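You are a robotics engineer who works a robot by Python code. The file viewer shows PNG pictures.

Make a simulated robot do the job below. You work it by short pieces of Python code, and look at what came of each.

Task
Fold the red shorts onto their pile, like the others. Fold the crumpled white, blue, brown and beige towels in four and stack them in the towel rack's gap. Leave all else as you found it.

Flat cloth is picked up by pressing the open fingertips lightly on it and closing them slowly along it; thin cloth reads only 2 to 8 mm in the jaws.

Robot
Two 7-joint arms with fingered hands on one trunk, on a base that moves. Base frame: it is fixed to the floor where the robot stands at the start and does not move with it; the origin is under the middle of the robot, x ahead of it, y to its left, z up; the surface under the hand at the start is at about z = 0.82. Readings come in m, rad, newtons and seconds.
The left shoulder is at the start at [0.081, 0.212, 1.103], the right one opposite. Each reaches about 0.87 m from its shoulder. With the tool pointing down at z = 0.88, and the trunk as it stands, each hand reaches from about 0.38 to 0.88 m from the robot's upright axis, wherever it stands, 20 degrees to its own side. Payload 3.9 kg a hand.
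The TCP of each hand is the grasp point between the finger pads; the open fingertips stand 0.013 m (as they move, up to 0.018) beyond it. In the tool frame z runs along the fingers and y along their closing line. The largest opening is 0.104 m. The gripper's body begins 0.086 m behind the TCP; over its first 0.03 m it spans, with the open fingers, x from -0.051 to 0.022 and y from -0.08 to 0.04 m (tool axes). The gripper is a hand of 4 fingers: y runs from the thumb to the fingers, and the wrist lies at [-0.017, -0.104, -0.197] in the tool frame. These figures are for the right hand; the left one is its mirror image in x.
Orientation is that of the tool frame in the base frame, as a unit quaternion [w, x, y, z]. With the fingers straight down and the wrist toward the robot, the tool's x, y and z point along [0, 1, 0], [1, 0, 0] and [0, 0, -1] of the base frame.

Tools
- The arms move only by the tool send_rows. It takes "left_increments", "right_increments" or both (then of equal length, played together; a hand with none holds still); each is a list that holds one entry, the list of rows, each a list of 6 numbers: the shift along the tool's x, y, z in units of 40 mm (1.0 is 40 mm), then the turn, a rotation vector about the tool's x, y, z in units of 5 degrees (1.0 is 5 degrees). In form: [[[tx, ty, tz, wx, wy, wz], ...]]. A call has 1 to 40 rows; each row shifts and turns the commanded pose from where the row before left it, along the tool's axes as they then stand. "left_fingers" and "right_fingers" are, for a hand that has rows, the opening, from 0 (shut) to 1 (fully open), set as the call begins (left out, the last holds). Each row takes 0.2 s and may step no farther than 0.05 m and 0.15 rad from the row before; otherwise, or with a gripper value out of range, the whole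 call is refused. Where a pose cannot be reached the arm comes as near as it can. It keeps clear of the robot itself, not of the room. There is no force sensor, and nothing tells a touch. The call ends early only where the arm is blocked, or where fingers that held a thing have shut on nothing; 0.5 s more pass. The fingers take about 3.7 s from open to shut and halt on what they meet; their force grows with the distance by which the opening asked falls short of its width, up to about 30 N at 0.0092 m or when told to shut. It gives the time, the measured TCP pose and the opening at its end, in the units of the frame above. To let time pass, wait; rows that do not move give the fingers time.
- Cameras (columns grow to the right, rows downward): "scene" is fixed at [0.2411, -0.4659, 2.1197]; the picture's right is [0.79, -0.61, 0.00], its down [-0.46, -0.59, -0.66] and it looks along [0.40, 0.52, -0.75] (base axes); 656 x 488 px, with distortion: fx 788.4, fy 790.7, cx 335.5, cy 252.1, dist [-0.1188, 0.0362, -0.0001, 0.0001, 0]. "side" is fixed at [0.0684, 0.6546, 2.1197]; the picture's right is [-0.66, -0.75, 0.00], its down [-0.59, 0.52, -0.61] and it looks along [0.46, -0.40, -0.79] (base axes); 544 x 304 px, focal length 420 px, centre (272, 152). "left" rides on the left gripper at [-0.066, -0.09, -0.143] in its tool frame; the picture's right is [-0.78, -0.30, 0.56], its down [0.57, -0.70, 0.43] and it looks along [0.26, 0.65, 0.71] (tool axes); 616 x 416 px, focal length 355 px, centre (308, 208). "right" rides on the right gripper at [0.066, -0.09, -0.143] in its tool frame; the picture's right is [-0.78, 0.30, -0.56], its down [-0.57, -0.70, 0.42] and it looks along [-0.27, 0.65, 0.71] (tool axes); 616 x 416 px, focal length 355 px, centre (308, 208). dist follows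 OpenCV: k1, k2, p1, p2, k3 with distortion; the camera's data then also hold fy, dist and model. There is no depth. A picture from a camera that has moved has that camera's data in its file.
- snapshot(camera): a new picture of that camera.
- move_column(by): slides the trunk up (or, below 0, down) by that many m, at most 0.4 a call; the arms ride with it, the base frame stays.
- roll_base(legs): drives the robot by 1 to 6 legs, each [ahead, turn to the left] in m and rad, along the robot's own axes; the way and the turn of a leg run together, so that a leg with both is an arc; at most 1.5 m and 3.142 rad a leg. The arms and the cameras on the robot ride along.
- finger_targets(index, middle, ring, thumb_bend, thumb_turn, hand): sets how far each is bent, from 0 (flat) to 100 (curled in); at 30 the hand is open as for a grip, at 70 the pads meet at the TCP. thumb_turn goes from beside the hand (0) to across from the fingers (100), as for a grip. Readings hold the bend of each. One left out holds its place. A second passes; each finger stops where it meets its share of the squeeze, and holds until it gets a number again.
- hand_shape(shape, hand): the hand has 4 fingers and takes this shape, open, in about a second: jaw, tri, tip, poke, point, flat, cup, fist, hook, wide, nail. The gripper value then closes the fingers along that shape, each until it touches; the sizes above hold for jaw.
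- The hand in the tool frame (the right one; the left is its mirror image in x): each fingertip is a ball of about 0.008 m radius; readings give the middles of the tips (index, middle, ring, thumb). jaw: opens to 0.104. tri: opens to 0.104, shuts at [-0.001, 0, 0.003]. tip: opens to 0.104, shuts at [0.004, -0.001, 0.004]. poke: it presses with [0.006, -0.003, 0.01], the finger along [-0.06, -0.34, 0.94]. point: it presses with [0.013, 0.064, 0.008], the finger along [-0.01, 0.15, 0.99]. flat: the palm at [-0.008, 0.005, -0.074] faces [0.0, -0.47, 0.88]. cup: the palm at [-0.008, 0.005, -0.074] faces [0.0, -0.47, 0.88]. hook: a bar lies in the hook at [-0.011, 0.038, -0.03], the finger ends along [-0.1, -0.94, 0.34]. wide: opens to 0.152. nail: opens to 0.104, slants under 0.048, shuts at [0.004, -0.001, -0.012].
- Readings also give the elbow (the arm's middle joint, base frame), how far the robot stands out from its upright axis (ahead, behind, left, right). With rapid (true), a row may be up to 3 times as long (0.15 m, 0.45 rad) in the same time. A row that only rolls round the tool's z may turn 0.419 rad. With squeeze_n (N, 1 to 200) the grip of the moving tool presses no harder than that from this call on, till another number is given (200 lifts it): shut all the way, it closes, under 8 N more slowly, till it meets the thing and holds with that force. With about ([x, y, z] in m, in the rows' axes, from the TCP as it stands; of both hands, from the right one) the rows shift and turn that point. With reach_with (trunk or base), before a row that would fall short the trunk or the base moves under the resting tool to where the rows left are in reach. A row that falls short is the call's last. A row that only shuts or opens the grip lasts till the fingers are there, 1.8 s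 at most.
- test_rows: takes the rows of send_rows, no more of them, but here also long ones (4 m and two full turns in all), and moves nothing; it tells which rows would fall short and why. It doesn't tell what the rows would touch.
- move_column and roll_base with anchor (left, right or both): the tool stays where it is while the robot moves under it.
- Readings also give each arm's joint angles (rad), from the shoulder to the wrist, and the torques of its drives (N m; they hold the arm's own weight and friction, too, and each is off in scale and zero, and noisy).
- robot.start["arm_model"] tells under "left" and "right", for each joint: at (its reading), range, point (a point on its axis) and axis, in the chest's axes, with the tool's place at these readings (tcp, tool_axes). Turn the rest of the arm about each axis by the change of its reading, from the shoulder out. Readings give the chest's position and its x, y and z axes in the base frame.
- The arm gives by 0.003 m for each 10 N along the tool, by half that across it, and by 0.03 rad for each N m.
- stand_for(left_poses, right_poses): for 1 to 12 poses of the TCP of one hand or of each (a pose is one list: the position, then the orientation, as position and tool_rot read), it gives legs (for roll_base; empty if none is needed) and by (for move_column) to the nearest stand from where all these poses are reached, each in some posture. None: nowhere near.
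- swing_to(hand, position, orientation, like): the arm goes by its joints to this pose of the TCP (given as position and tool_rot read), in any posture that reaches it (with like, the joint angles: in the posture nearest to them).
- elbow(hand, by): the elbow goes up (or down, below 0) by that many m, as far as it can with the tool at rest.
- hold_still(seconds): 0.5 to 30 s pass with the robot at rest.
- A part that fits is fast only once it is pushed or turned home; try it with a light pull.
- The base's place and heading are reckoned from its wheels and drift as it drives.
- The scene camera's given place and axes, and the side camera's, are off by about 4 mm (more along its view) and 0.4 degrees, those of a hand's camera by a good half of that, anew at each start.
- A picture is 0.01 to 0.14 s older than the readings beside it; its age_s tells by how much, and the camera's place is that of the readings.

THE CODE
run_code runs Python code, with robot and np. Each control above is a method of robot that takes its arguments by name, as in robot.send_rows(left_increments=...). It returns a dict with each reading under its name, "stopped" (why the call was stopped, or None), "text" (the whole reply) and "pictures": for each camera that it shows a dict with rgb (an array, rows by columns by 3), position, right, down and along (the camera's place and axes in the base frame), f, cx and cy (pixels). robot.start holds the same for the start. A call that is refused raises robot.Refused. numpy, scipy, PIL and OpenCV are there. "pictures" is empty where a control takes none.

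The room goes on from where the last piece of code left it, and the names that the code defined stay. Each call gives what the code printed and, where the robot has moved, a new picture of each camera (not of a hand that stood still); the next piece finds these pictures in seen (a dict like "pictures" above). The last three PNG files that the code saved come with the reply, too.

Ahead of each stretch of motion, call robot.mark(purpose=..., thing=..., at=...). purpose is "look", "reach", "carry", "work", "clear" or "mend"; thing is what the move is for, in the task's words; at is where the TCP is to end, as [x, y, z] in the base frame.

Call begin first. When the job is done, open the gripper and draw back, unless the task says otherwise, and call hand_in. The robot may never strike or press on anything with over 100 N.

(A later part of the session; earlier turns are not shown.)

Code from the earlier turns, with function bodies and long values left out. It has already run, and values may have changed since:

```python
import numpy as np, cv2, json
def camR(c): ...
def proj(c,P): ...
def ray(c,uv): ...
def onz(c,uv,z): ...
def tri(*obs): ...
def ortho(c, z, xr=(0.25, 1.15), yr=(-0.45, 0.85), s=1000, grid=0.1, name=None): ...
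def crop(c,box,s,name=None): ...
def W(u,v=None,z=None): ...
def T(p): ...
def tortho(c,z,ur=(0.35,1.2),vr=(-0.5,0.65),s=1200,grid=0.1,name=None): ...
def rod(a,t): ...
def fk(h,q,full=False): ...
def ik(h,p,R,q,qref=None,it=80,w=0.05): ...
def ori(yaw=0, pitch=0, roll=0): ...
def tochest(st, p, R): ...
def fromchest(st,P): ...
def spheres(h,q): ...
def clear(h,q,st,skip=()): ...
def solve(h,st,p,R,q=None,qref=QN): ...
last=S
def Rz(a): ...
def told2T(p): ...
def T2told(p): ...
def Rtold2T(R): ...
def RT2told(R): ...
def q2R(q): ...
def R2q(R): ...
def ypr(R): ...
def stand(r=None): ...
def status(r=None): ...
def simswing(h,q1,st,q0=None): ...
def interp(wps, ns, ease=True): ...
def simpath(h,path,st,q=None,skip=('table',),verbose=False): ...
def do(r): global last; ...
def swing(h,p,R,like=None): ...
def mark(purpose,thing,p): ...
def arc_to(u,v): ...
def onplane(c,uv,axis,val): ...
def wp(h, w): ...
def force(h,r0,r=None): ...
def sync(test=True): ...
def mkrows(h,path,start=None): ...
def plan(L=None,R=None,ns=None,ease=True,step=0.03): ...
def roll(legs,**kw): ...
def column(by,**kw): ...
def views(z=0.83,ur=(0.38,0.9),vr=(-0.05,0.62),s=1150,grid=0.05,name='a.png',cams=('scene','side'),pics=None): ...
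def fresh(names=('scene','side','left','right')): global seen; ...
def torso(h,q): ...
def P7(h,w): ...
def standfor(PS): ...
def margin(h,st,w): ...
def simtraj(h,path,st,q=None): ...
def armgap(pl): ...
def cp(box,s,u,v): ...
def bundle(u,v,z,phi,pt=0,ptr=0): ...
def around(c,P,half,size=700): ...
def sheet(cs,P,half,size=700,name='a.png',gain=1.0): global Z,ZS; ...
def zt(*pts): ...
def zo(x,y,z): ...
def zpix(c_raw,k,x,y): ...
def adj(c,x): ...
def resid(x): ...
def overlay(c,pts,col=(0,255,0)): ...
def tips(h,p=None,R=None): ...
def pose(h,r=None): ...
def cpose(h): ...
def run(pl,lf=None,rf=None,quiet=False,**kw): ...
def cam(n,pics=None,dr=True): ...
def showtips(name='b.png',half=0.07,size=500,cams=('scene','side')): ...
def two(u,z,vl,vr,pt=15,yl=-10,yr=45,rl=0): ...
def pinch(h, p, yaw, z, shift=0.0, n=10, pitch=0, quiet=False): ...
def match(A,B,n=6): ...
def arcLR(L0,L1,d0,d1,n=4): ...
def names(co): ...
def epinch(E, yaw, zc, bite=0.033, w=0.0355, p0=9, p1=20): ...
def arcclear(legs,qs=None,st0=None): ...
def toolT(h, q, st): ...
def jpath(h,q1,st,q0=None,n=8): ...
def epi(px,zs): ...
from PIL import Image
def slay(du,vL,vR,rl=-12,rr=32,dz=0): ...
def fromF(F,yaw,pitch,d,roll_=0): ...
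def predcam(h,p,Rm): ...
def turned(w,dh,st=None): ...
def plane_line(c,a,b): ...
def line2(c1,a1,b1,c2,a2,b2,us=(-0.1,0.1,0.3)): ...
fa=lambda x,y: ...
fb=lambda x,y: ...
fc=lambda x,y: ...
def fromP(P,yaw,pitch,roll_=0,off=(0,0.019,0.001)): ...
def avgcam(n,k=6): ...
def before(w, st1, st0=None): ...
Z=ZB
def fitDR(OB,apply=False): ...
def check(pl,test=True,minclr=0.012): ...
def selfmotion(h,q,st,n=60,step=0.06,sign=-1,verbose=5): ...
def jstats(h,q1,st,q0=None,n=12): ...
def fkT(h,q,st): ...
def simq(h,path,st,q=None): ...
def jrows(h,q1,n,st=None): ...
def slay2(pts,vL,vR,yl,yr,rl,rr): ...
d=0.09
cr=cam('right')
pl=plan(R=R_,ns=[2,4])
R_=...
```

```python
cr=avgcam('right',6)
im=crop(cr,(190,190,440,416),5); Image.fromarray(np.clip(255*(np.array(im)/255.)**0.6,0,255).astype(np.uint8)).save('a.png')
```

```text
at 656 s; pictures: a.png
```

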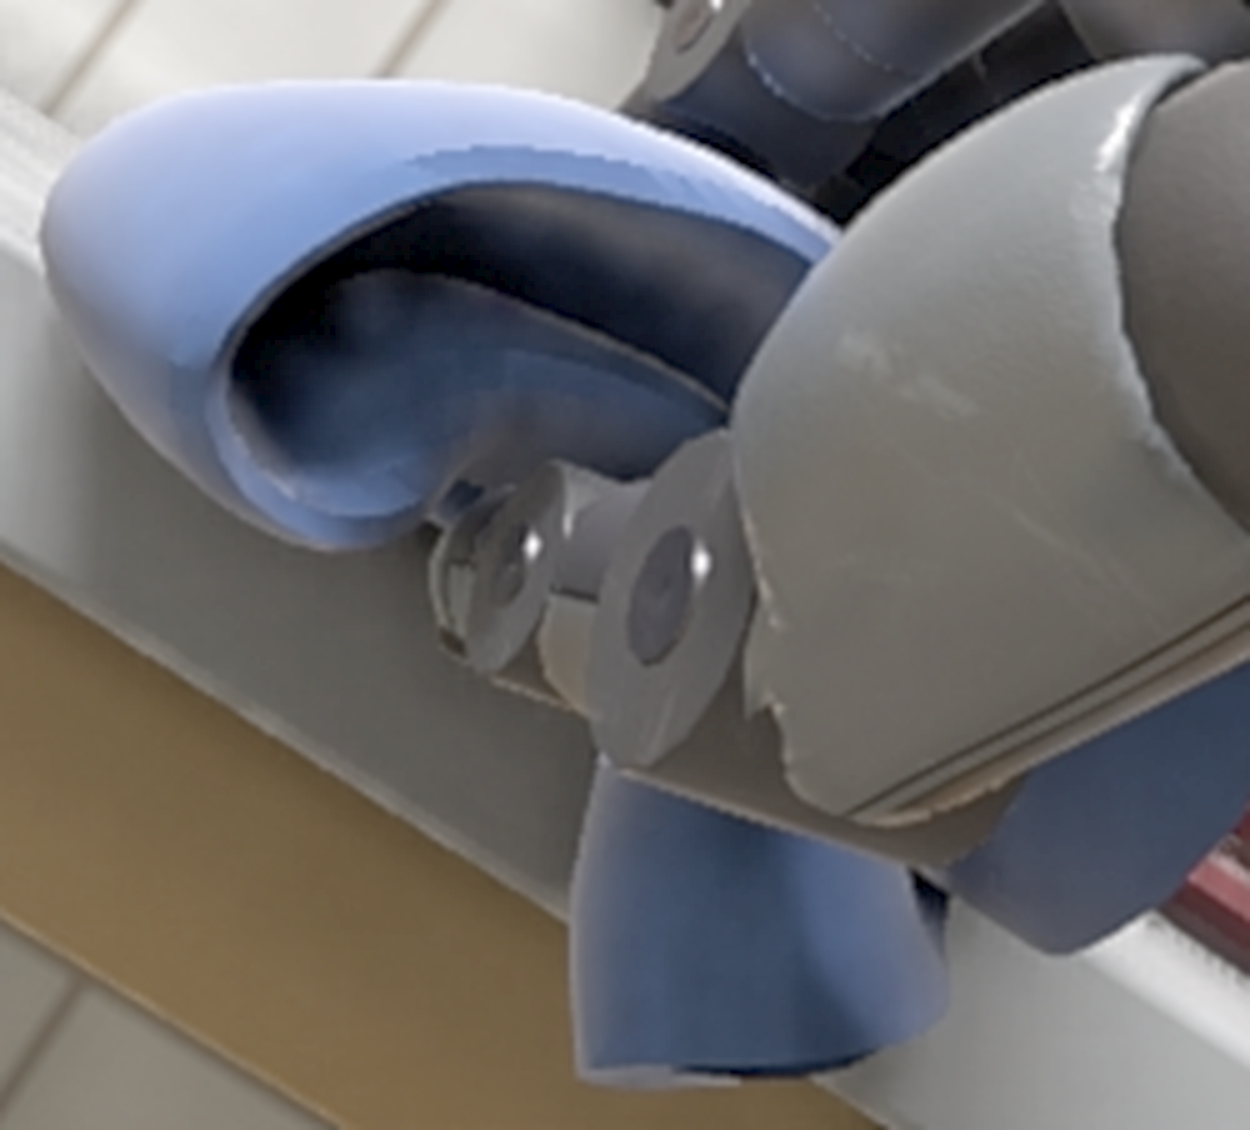

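```python
pl=plan(R=[(0.403,0.226,0.858,10,58,0),(0.43,0.226,0.90,10,57,0),(0.455,0.222,0.94,9,56,0)],ns=[3,3,3])
if check(pl):
    mark('carry','blue towel',(0.455,0.222,0.94))
    run(pl)
    print(tips('right').round(3))
    fresh()
    sheet([cam('scene'),cam('side'),cam('left'),cam('right')],np.array([0.47,0.222,0.915]),0.1,600,'a.png',1.5)
```

```text
right 9 rows; max step 0.018 0.010 [ 0.92  0.69 -1.86  1.86 -0.81 -1.64  2.14] err 0.0001 clr 0.297 ('rack2', 5, 8)
arm gap 0.177 8 [20, 20]
every row is in reach
t 658.7 stopped None
  right [0.455 0.222 0.941] err [ 0.1 -0.2  0.7] ypr [ 8.6 56.   0.1] w 0.0043 bend [67, 66, 71, 65] q [ 0.9  0.7 -1.9  1.9 -0.8 -1.6  2.1] clr 0.297 rack2
[[0.464 0.231 0.946]
 [0.466 0.212 0.948]
 [0.462 0.193 0.945]
 [0.45  0.221 0.929]]
at 659 s; pictures: scene, right, side, a.png
```

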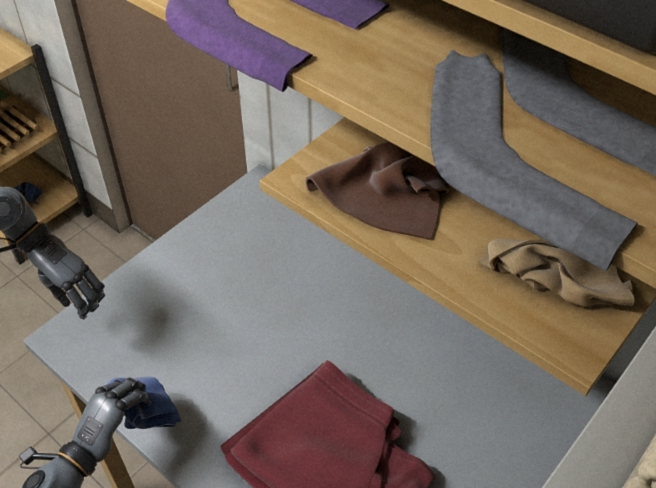

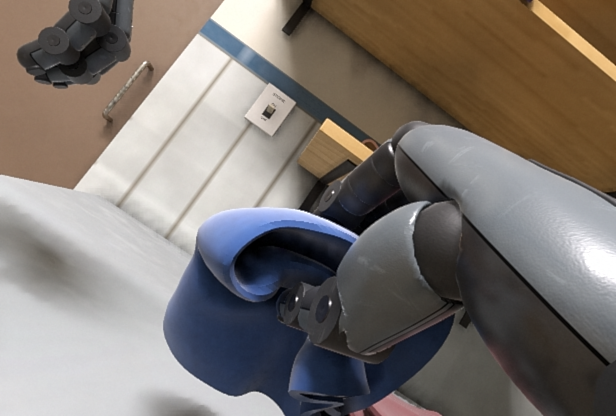

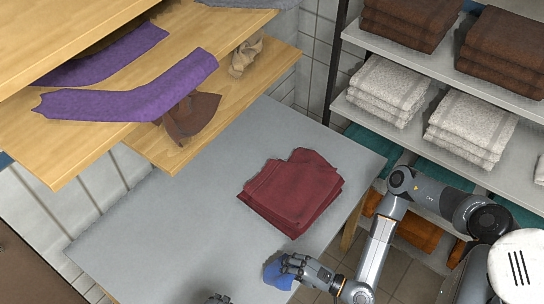

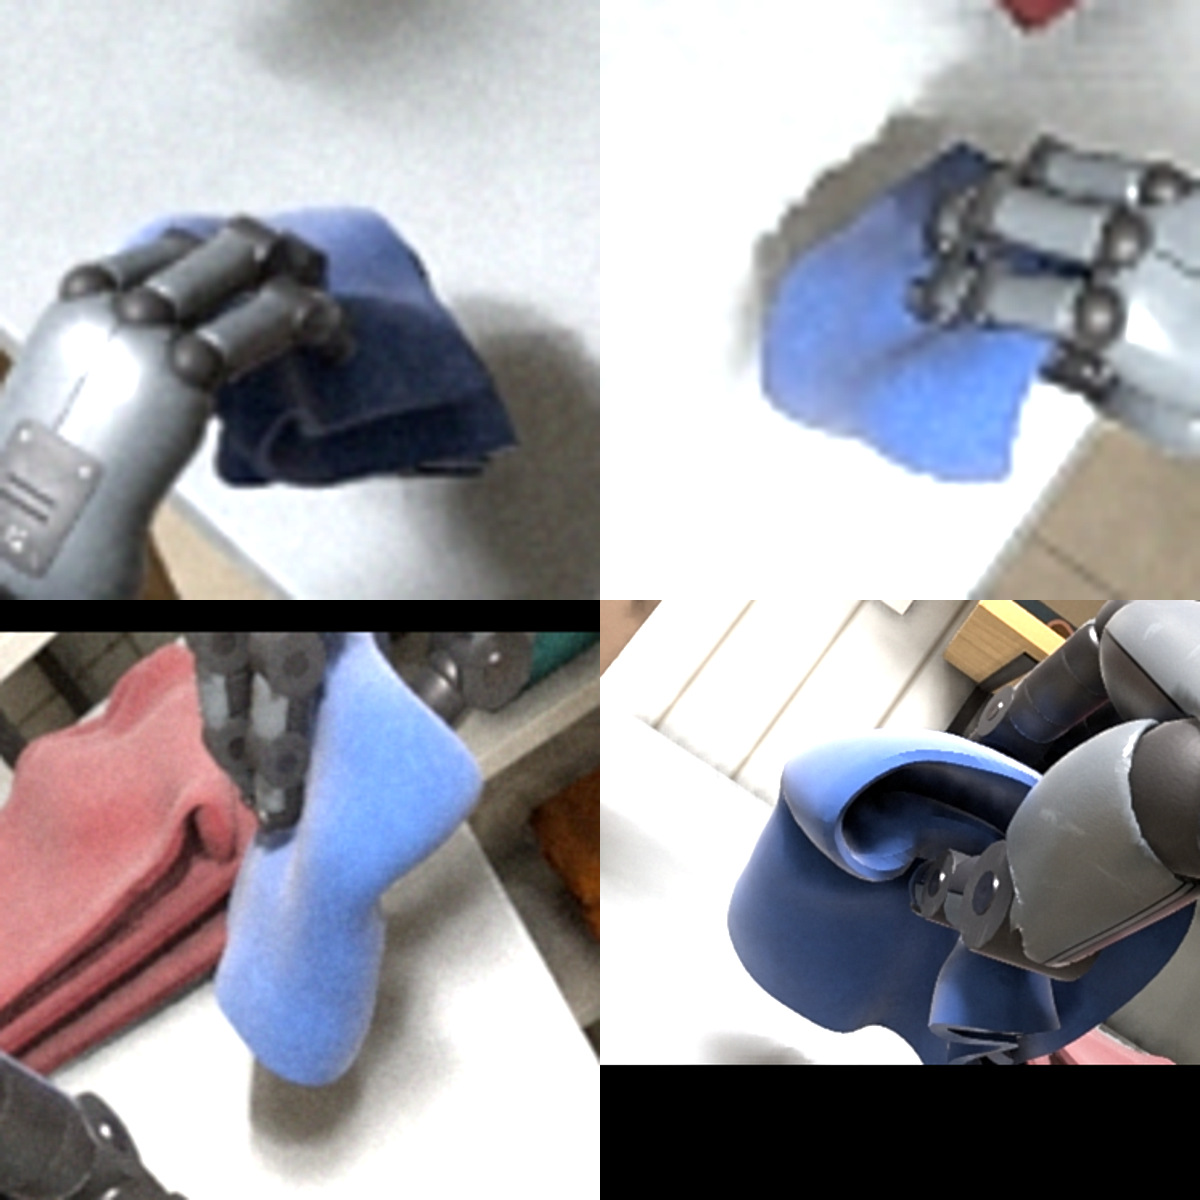

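```python
R_=[(0.462,0.224,0.905,9,54,0),(0.448,0.226,0.872,8,46,0),(0.428,0.226,0.851,8,38,0),(0.418,0.226,0.841,8,33,0)]
pl=plan(R=R_,ns=[3,4,3,3])
if check(pl):
    mark('mend','blue towel',R_[-1][:3])
    run(pl)
    print(tips('right').round(3))
    fresh()
    sheet([cam('scene'),cam('side'),cam('left'),cam('right')],np.array([0.425,0.225,0.835]),0.09,600,'a.png',1.5)
```

```text
right 13 rows; max step 0.014 0.050 [ 0.83  0.65 -1.85  1.86 -0.53 -1.5   2.1 ] err 0.0002 clr 0.3 ('rack2', 5, 0)
arm gap 0.177 0 [20, 20]
every row is in reach
t 662.0 stopped None
  right [0.418 0.226 0.844] err [-0.3  0.4  2.7] ypr [ 7.9 32.8 -0.1] w 0.0004 bend [69, 69, 72, 66] q [ 0.8  0.6 -1.8  1.9 -0.5 -1.5  2.1] clr 0.308 rack2
[[0.426 0.234 0.844]
 [0.429 0.217 0.845]
 [0.424 0.197 0.846]
 [0.407 0.224 0.832]]
at 662 s; pictures: scene, right, side, a.png
```

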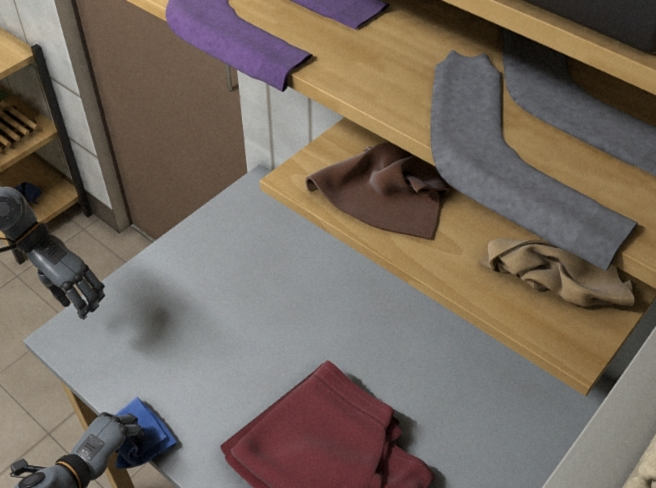

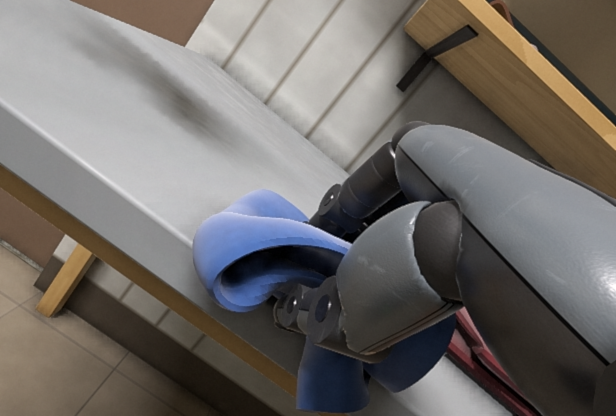

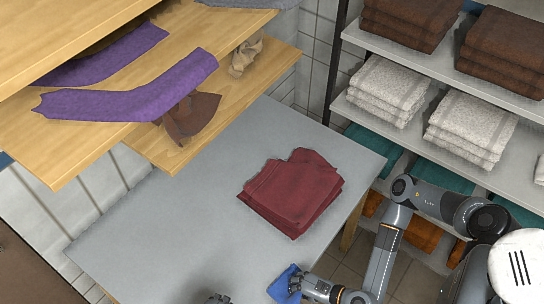

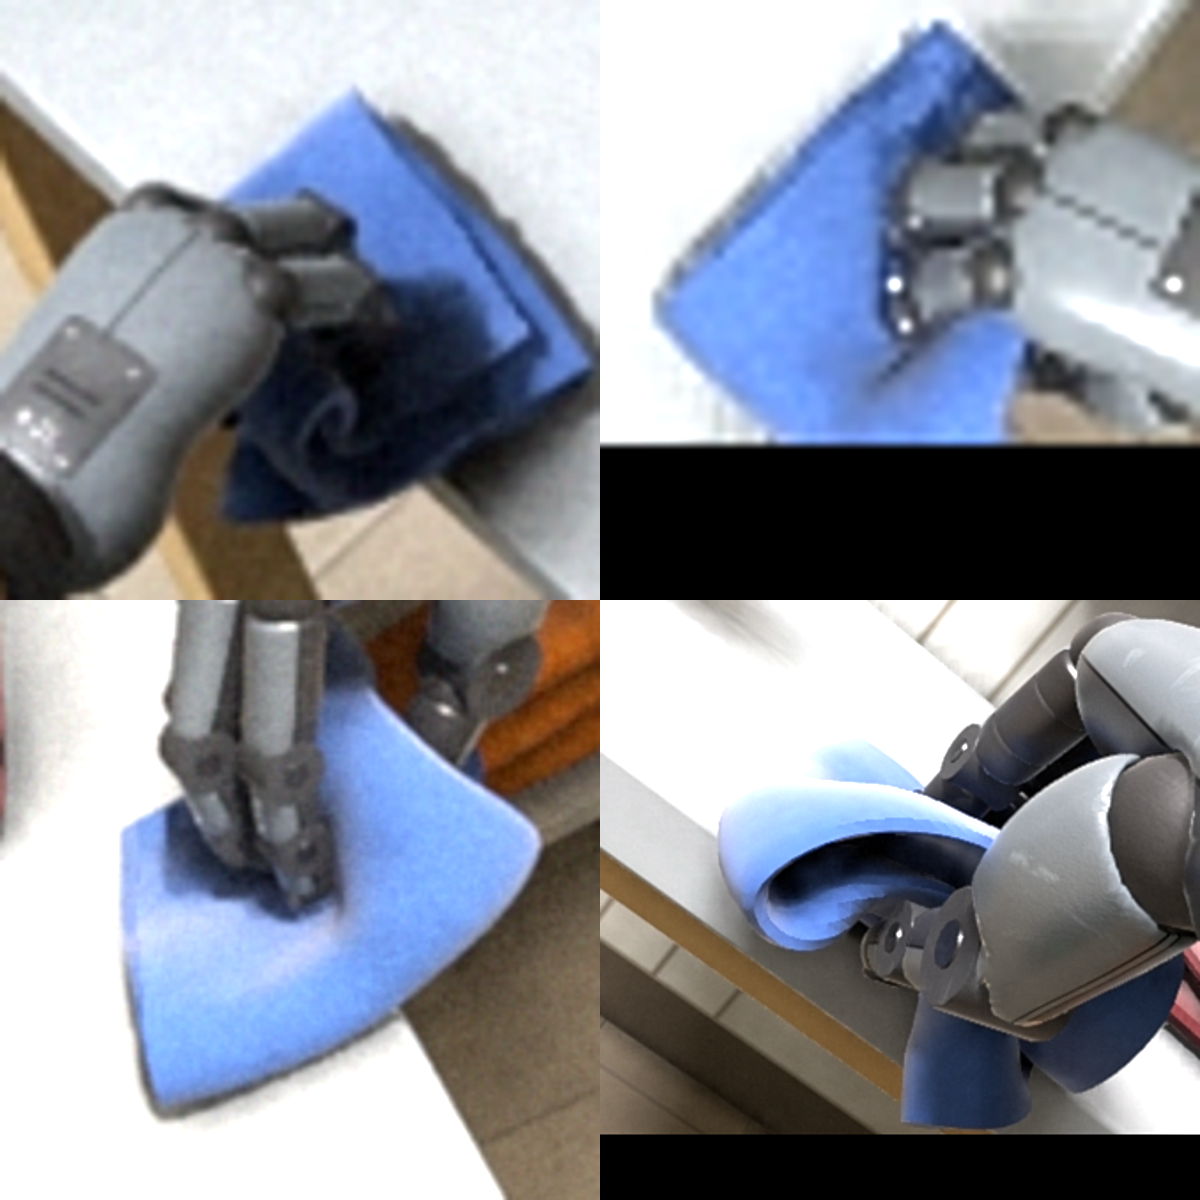

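```python
import inspect
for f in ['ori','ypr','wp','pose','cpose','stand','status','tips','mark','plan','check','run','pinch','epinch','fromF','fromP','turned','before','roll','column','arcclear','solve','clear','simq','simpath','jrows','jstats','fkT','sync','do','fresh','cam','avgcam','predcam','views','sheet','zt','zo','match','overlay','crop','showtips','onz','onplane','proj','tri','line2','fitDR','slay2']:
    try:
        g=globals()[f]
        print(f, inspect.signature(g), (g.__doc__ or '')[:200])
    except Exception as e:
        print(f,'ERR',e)
status()
```

```text
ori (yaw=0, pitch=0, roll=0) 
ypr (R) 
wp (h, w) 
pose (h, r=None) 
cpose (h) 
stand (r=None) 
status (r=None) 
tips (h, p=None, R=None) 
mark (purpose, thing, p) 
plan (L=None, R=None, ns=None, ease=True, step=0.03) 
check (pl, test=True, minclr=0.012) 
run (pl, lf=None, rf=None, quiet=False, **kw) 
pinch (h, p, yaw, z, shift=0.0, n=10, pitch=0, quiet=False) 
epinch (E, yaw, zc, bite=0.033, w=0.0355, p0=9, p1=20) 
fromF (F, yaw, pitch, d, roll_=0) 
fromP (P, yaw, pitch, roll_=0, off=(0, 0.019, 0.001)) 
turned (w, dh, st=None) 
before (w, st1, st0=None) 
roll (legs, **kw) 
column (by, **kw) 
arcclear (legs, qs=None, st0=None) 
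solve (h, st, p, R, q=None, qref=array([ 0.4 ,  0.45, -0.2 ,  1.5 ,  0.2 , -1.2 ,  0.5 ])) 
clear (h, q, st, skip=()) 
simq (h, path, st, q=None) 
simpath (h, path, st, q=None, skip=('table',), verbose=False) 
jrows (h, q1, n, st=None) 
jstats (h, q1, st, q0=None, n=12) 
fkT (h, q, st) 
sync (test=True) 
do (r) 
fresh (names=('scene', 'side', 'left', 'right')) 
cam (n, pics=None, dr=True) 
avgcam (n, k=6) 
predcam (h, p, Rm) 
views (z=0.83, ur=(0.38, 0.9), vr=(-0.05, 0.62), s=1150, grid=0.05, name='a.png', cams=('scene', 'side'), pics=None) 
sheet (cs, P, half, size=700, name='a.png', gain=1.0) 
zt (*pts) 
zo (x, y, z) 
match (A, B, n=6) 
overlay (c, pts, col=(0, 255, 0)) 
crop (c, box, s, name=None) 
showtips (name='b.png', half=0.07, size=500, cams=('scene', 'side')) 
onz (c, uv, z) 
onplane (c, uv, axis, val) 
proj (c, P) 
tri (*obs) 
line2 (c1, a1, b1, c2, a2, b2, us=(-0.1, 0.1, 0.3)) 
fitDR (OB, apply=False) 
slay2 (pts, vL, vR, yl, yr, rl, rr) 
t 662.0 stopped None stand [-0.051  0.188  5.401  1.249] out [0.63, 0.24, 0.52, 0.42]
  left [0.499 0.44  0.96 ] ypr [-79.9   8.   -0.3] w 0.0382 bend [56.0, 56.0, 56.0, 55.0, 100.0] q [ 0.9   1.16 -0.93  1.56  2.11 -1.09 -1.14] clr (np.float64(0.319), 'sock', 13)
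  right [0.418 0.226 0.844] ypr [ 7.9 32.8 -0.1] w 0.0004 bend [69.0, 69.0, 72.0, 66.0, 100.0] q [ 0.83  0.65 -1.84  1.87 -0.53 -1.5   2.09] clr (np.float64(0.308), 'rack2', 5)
at 662 s; pictures: none, as the robot has not moved
```

```python
fresh()
from PIL import Image
for n in ['left','right']:
    Image.fromarray(cam(n)['rgb']).resize((1232,832),Image.LANCZOS).save(n+'.png')
```

```text
at 662 s; pictures: left.png, right.png
```

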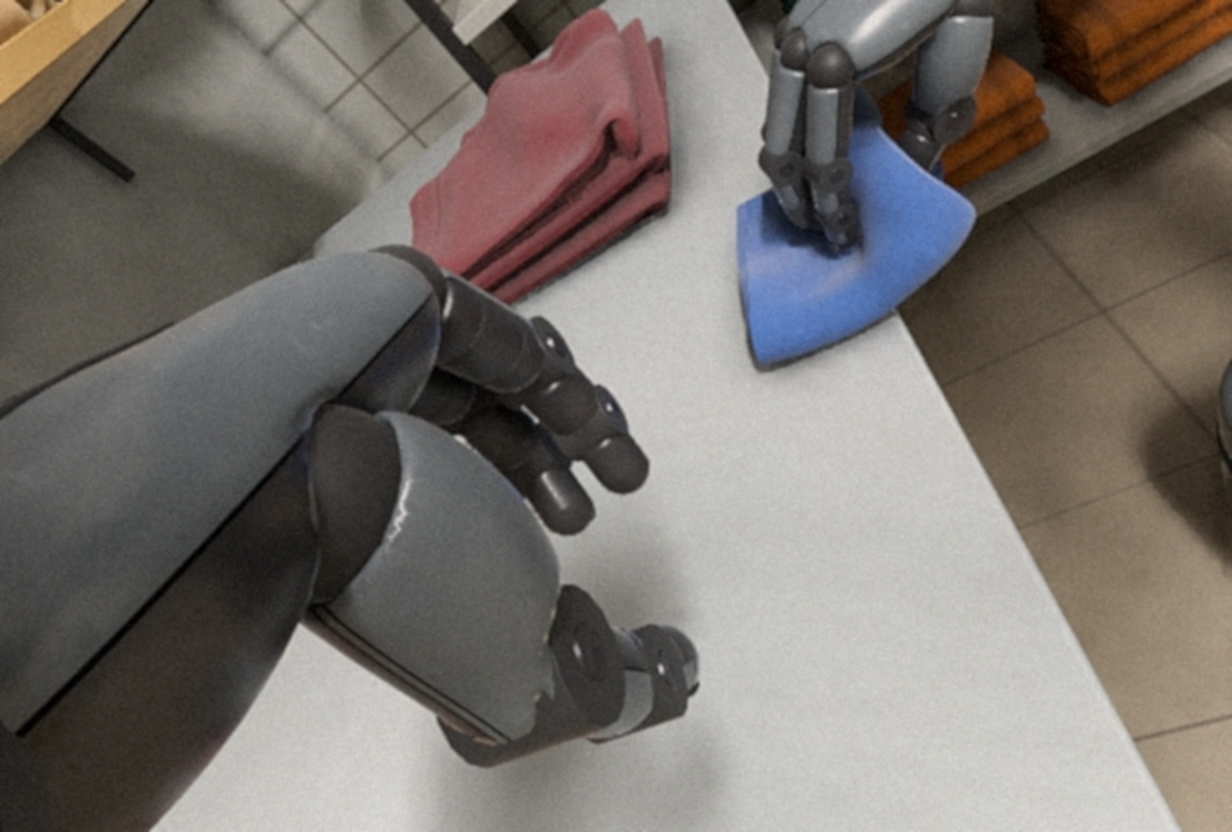

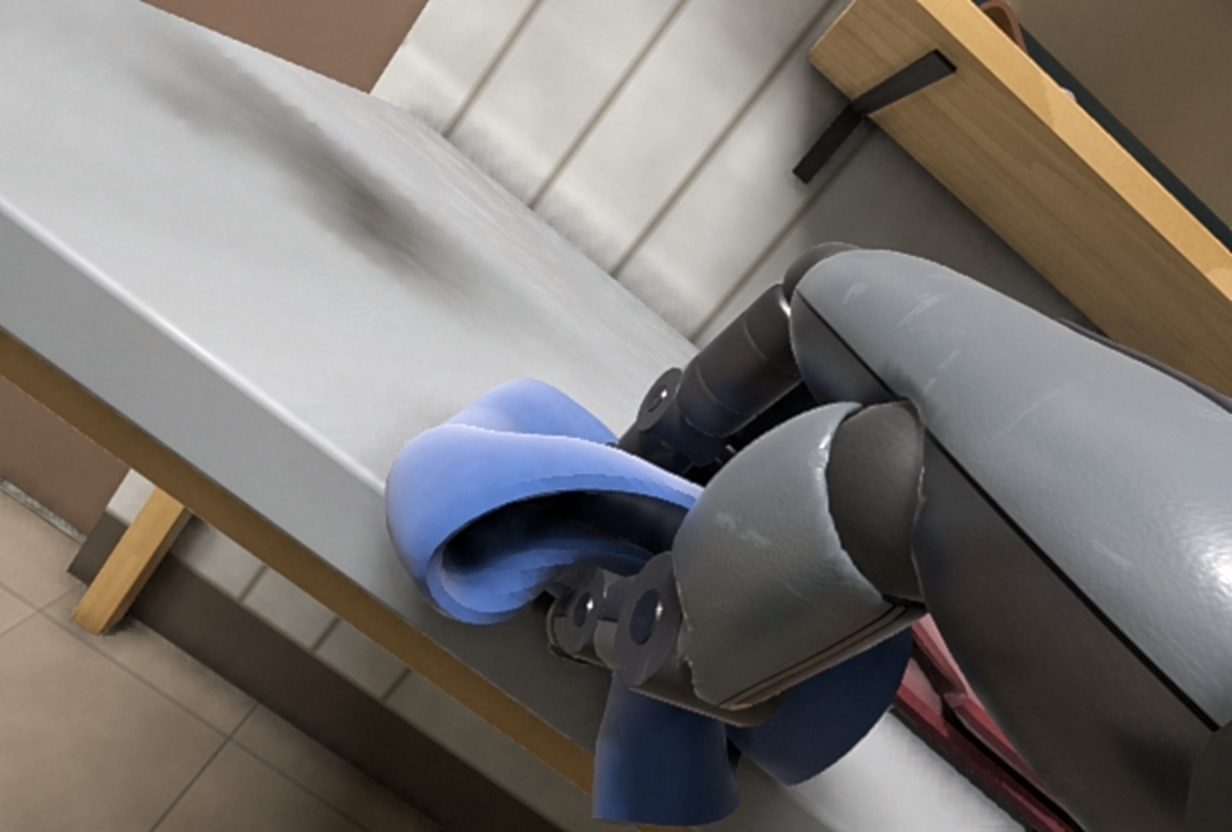

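```python
cs=[avgcam(n,4) for n in ['scene','side','left','right']]
sheet(cs,np.array([0.42,0.22,0.835]),0.11,600,'a.png')
print(tips('right').round(4))
Image.fromarray(cam('scene')['rgb']).resize((1312,976),Image.LANCZOS).save('b.png')
```

```text
[[0.425 0.234 0.844]
 [0.429 0.217 0.845]
 [0.424 0.197 0.846]
 [0.407 0.224 0.832]]
at 662 s; pictures: a.png, b.png
```

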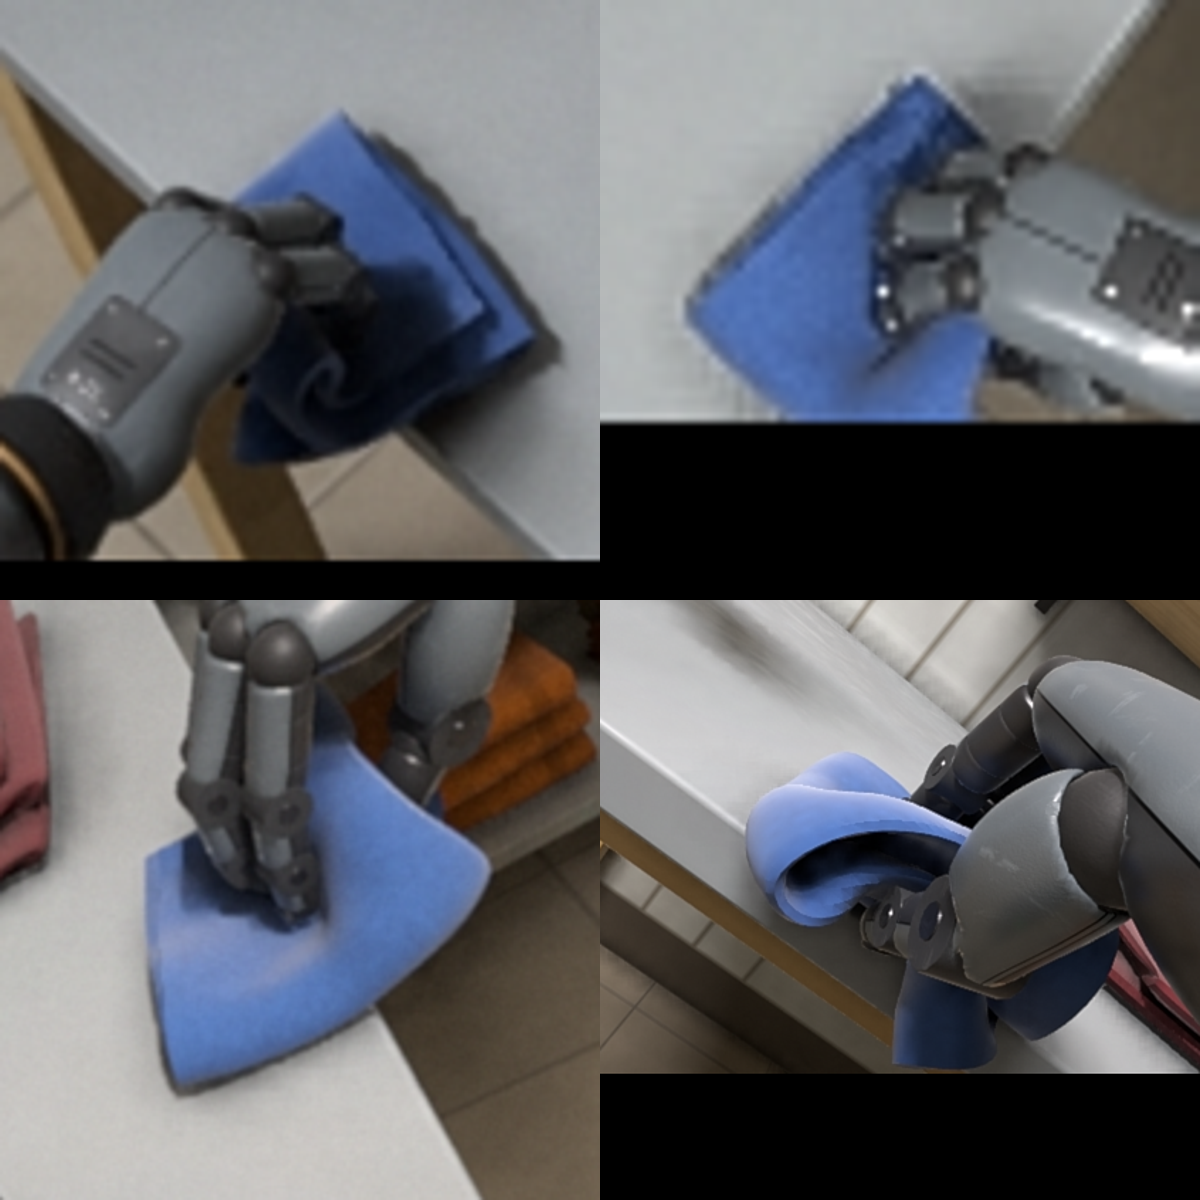

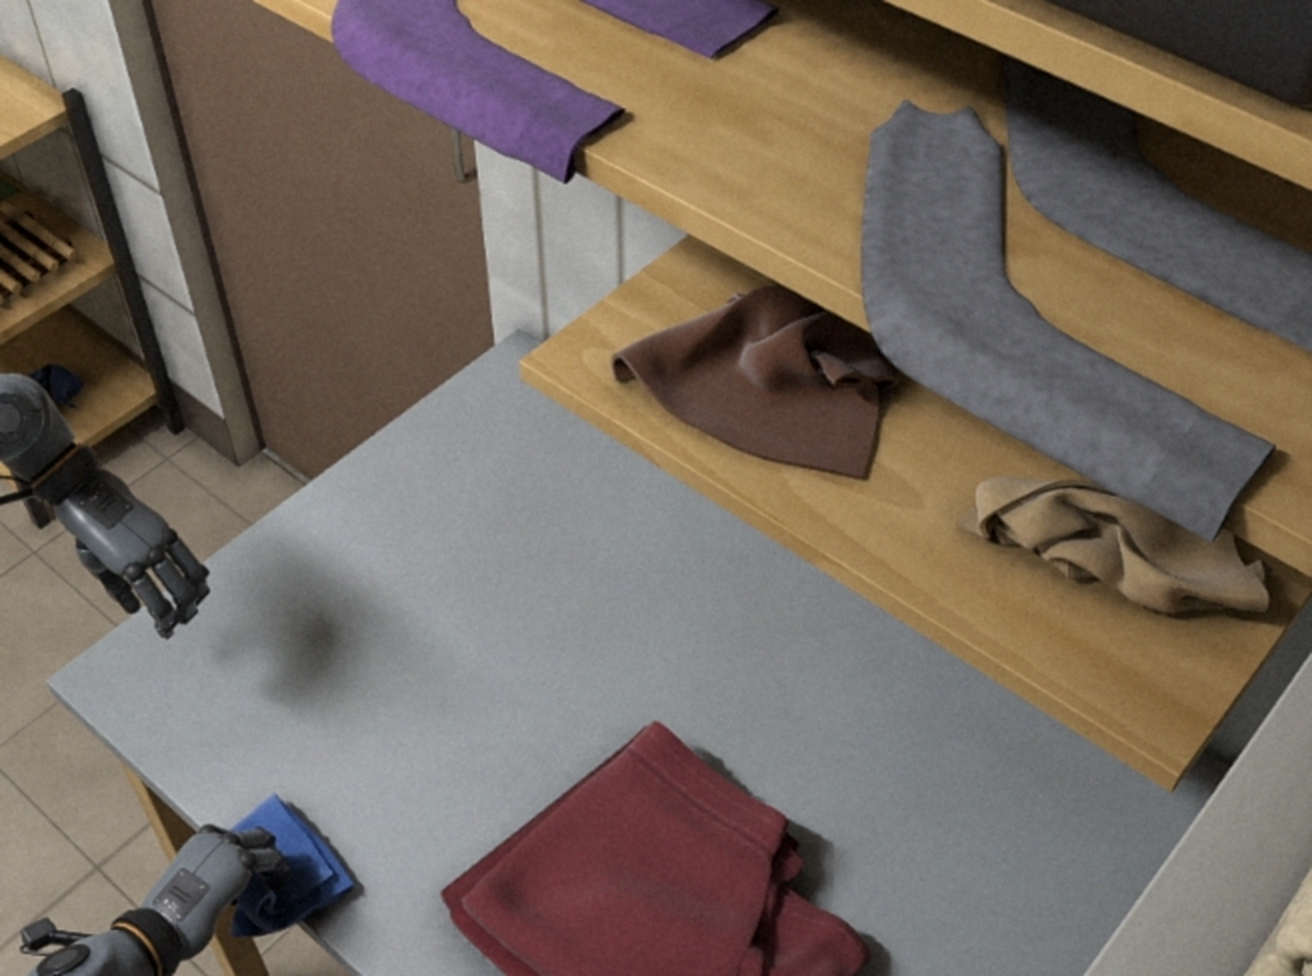

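```python
mark('mend','blue towel',pose('right')[0])
r=do(robot.finger_targets(thumb_bend=44,hand='right'))
print(r['stopped'],r['right_bend'],tips('right').round(4))
import time; time.sleep(1.5); fresh()
sheet([cam(n) for n in ['scene','side','left','right']],np.array([0.42,0.22,0.825]),0.11,600,'a.png')
```

```text
None [77.0, 74.0, 73.0, 51.0, 100.0] [[0.4   0.23  0.839]
 [0.413 0.215 0.841]
 [0.419 0.197 0.843]
 [0.382 0.212 0.816]]
at 663 s; pictures: scene, right, side, a.png
```

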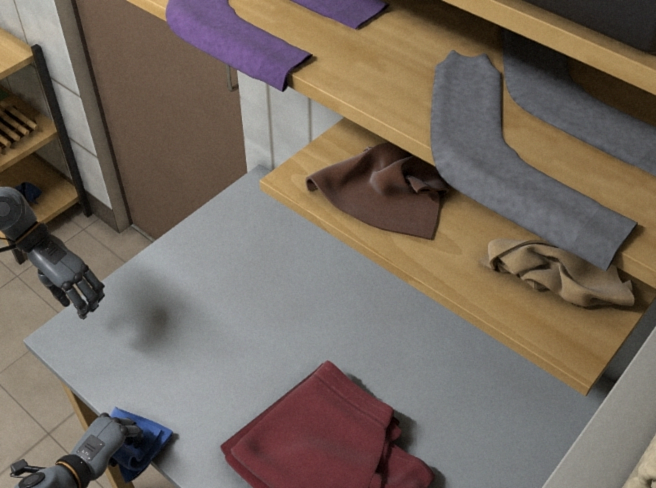

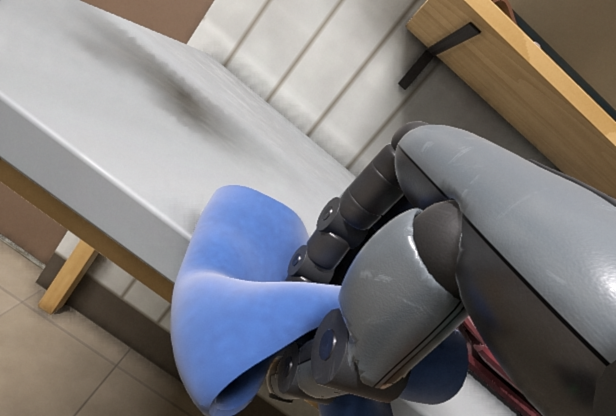

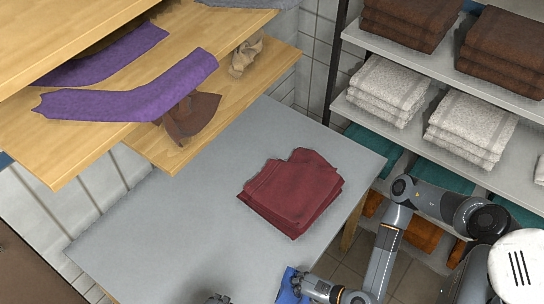

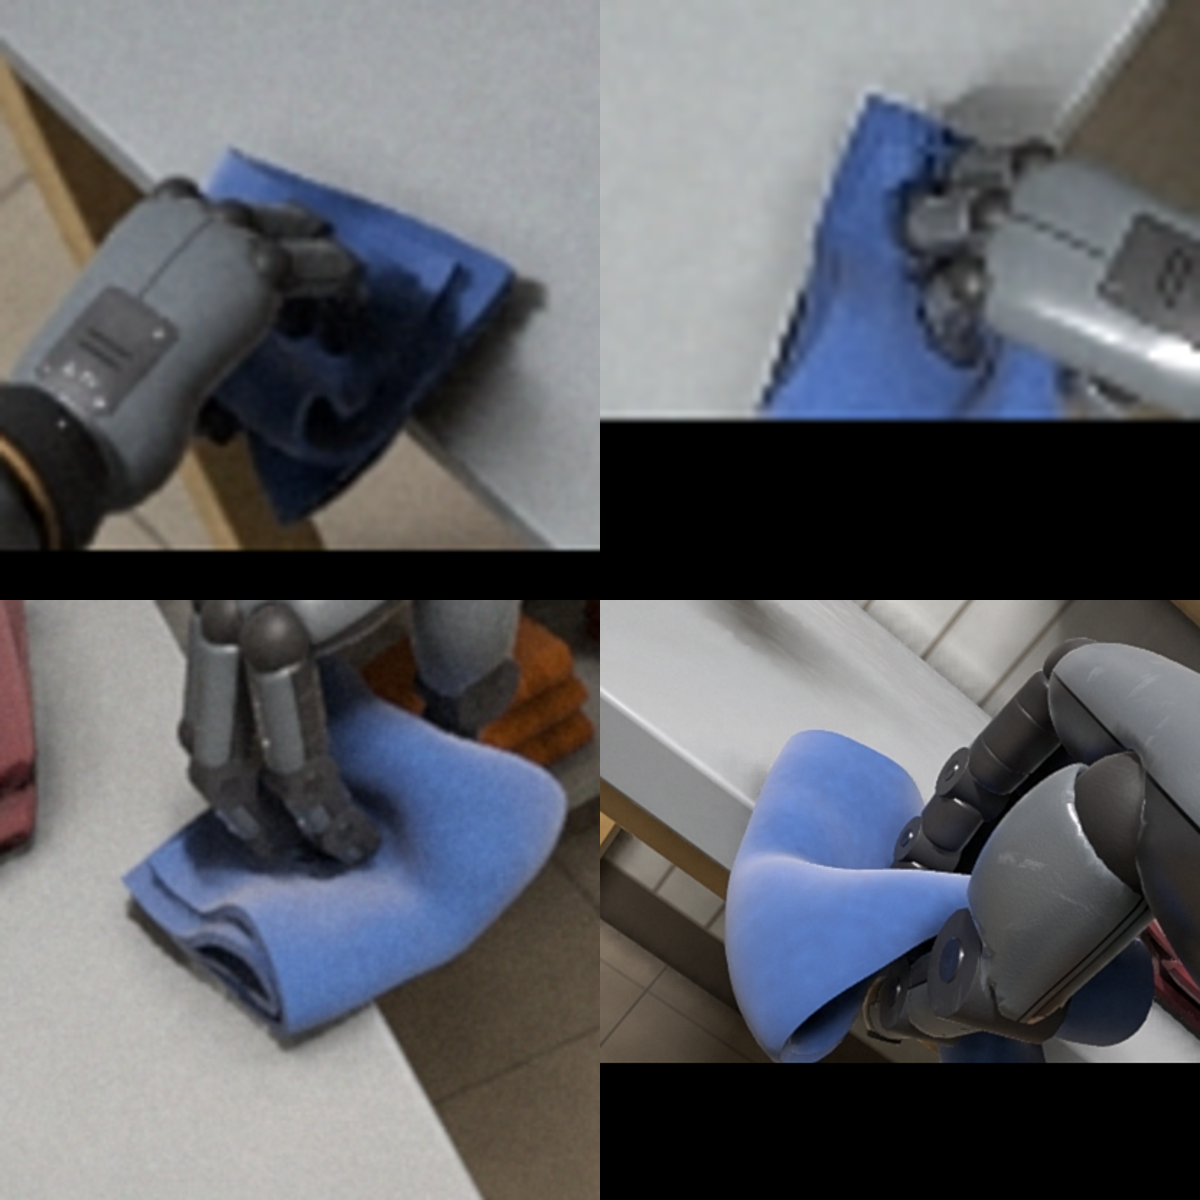

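```python
print('far corners',zo(232,148,0.835),zo(513,270,0.835))
p,Rm=cpose('right'); print(p,ypr(Rm),pose('right')[0])
tl=np.array(last['right_fingertips']); print(tl)
def fromT(F,yaw,pitch,k=1,roll_=0,h='right'):
    Rm=ori(yaw,pitch,roll_); p=np.array(F,float)-Rm@np.array(last[h+'_fingertips'])[k]; return (float(p[0]),float(p[1]),float(p[2]),yaw,pitch,roll_)
w1=fromT((0.428,0.214,0.8385),4,30)
print(w1, (wp('right',w1)[0]+tl@wp('right',w1)[1].T).round(4))
pl=plan(R=[w1],ns=[4]); print(check(pl))
```

```text
far corners [0.442 0.287 0.835] [0.478 0.168 0.835]
[0.418 0.226 0.841] [ 8. 33.  0.] [0.417 0.226 0.842]
[[ 0.006 -0.015 -0.006]
 [-0.011 -0.004 -0.002]
 [-0.029 -0.001 -0.002]
 [-0.009 -0.044  0.002]]
(0.43177985977576555, 0.22499044185318134, 0.839041154273188, 4, 30, 0) [[0.415 0.23  0.837]
 [0.428 0.214 0.839]
 [0.432 0.195 0.84 ]
 [0.395 0.213 0.815]]
right 4 rows; max step 0.004 0.027 [ 0.82  0.63 -1.79  1.84 -0.44 -1.5   2.07] err 0.0002 clr 0.31 ('rack2', 5, 0)
arm gap 0.195 3 [20, 20]
every row is in reach
True
at 663 s; pictures: scene, side
```

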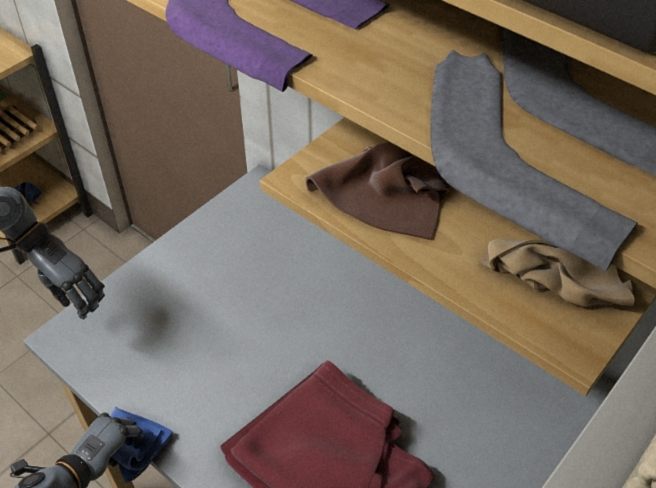

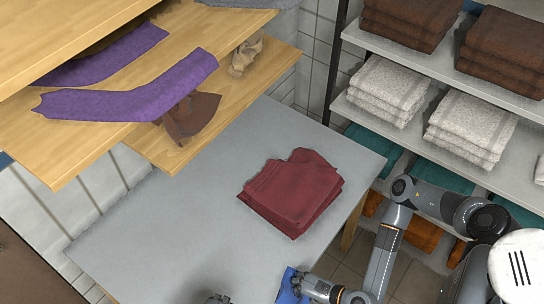

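```python
mark('mend','blue towel',w1[:3])
r=run(pl); print(tips('right').round(4))
fresh(); sheet([cam(n) for n in ['scene','side','left','right']],np.array([0.42,0.22,0.825]),0.11,600,'a.png')
```

```text
t 664.1 stopped None
  right [0.429 0.225 0.842] err [-2.6 -0.4  2.8] ypr [ 4.4 29.5 -0.3] w 0.0183 bend [78, 75, 73, 51] q [ 0.8  0.6 -1.8  1.9 -0.4 -1.5  2.1] clr 0.313 rack2
[[0.411 0.228 0.84 ]
 [0.424 0.213 0.842]
 [0.429 0.196 0.844]
 [0.392 0.213 0.818]]
at 664 s; pictures: scene, right, side, a.png
```

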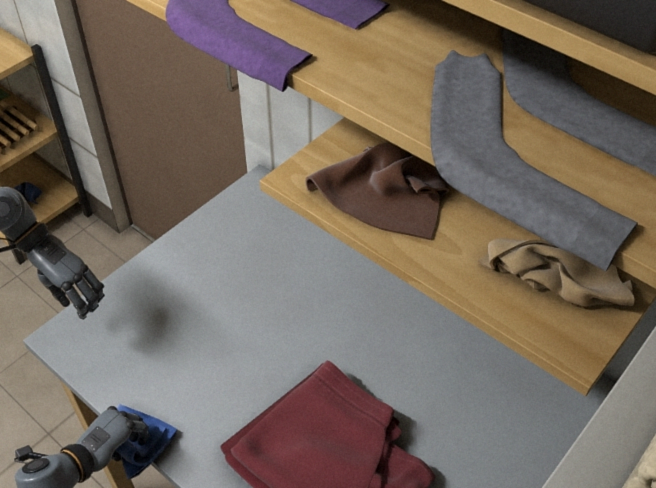

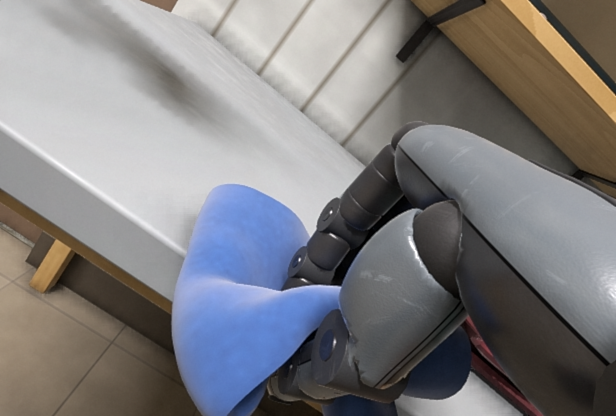

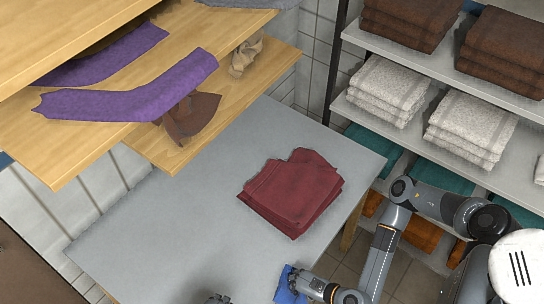

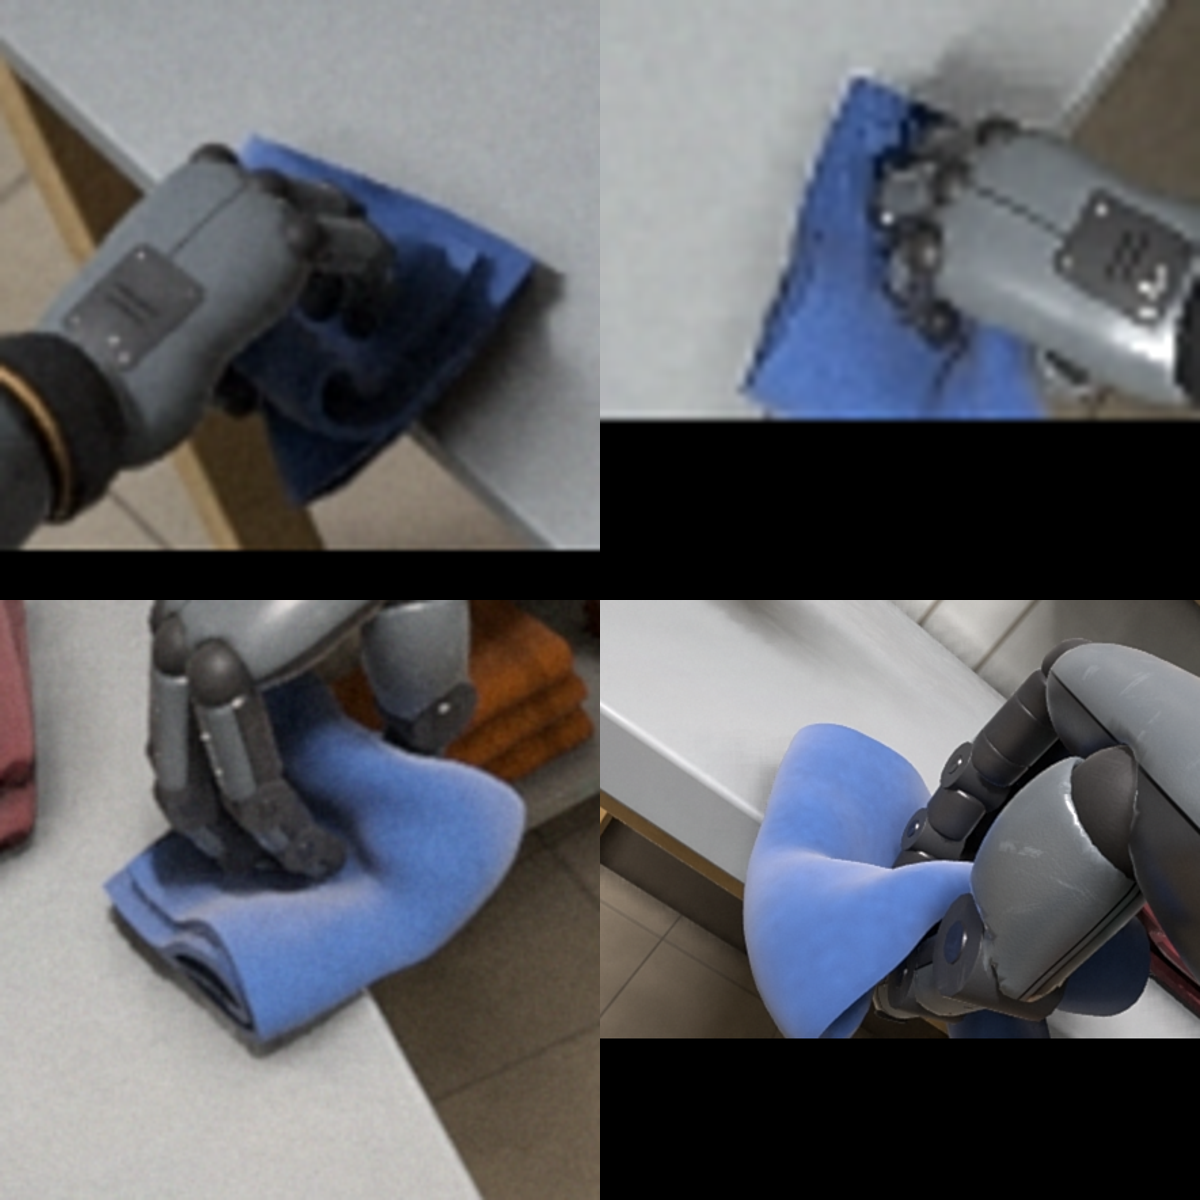

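```python
r=do(robot.finger_targets(index=76,middle=74,ring=73,thumb_bend=24,hand='right'))
print(r['stopped'],r['right_bend'],tips('right').round(4),pose('right')[0])
time.sleep(1.5); fresh()
sheet([cam(n) for n in ['scene','side','left','right']],np.array([0.42,0.22,0.825]),0.11,600,'a.png')
```

```text
None [76.0, 74.0, 73.0, 35.0, 100.0] [[0.422 0.229 0.842]
 [0.427 0.213 0.844]
 [0.431 0.195 0.845]
 [0.376 0.208 0.811]] [0.43  0.224 0.84 ]
at 665 s; pictures: scene, right, side, a.png
```

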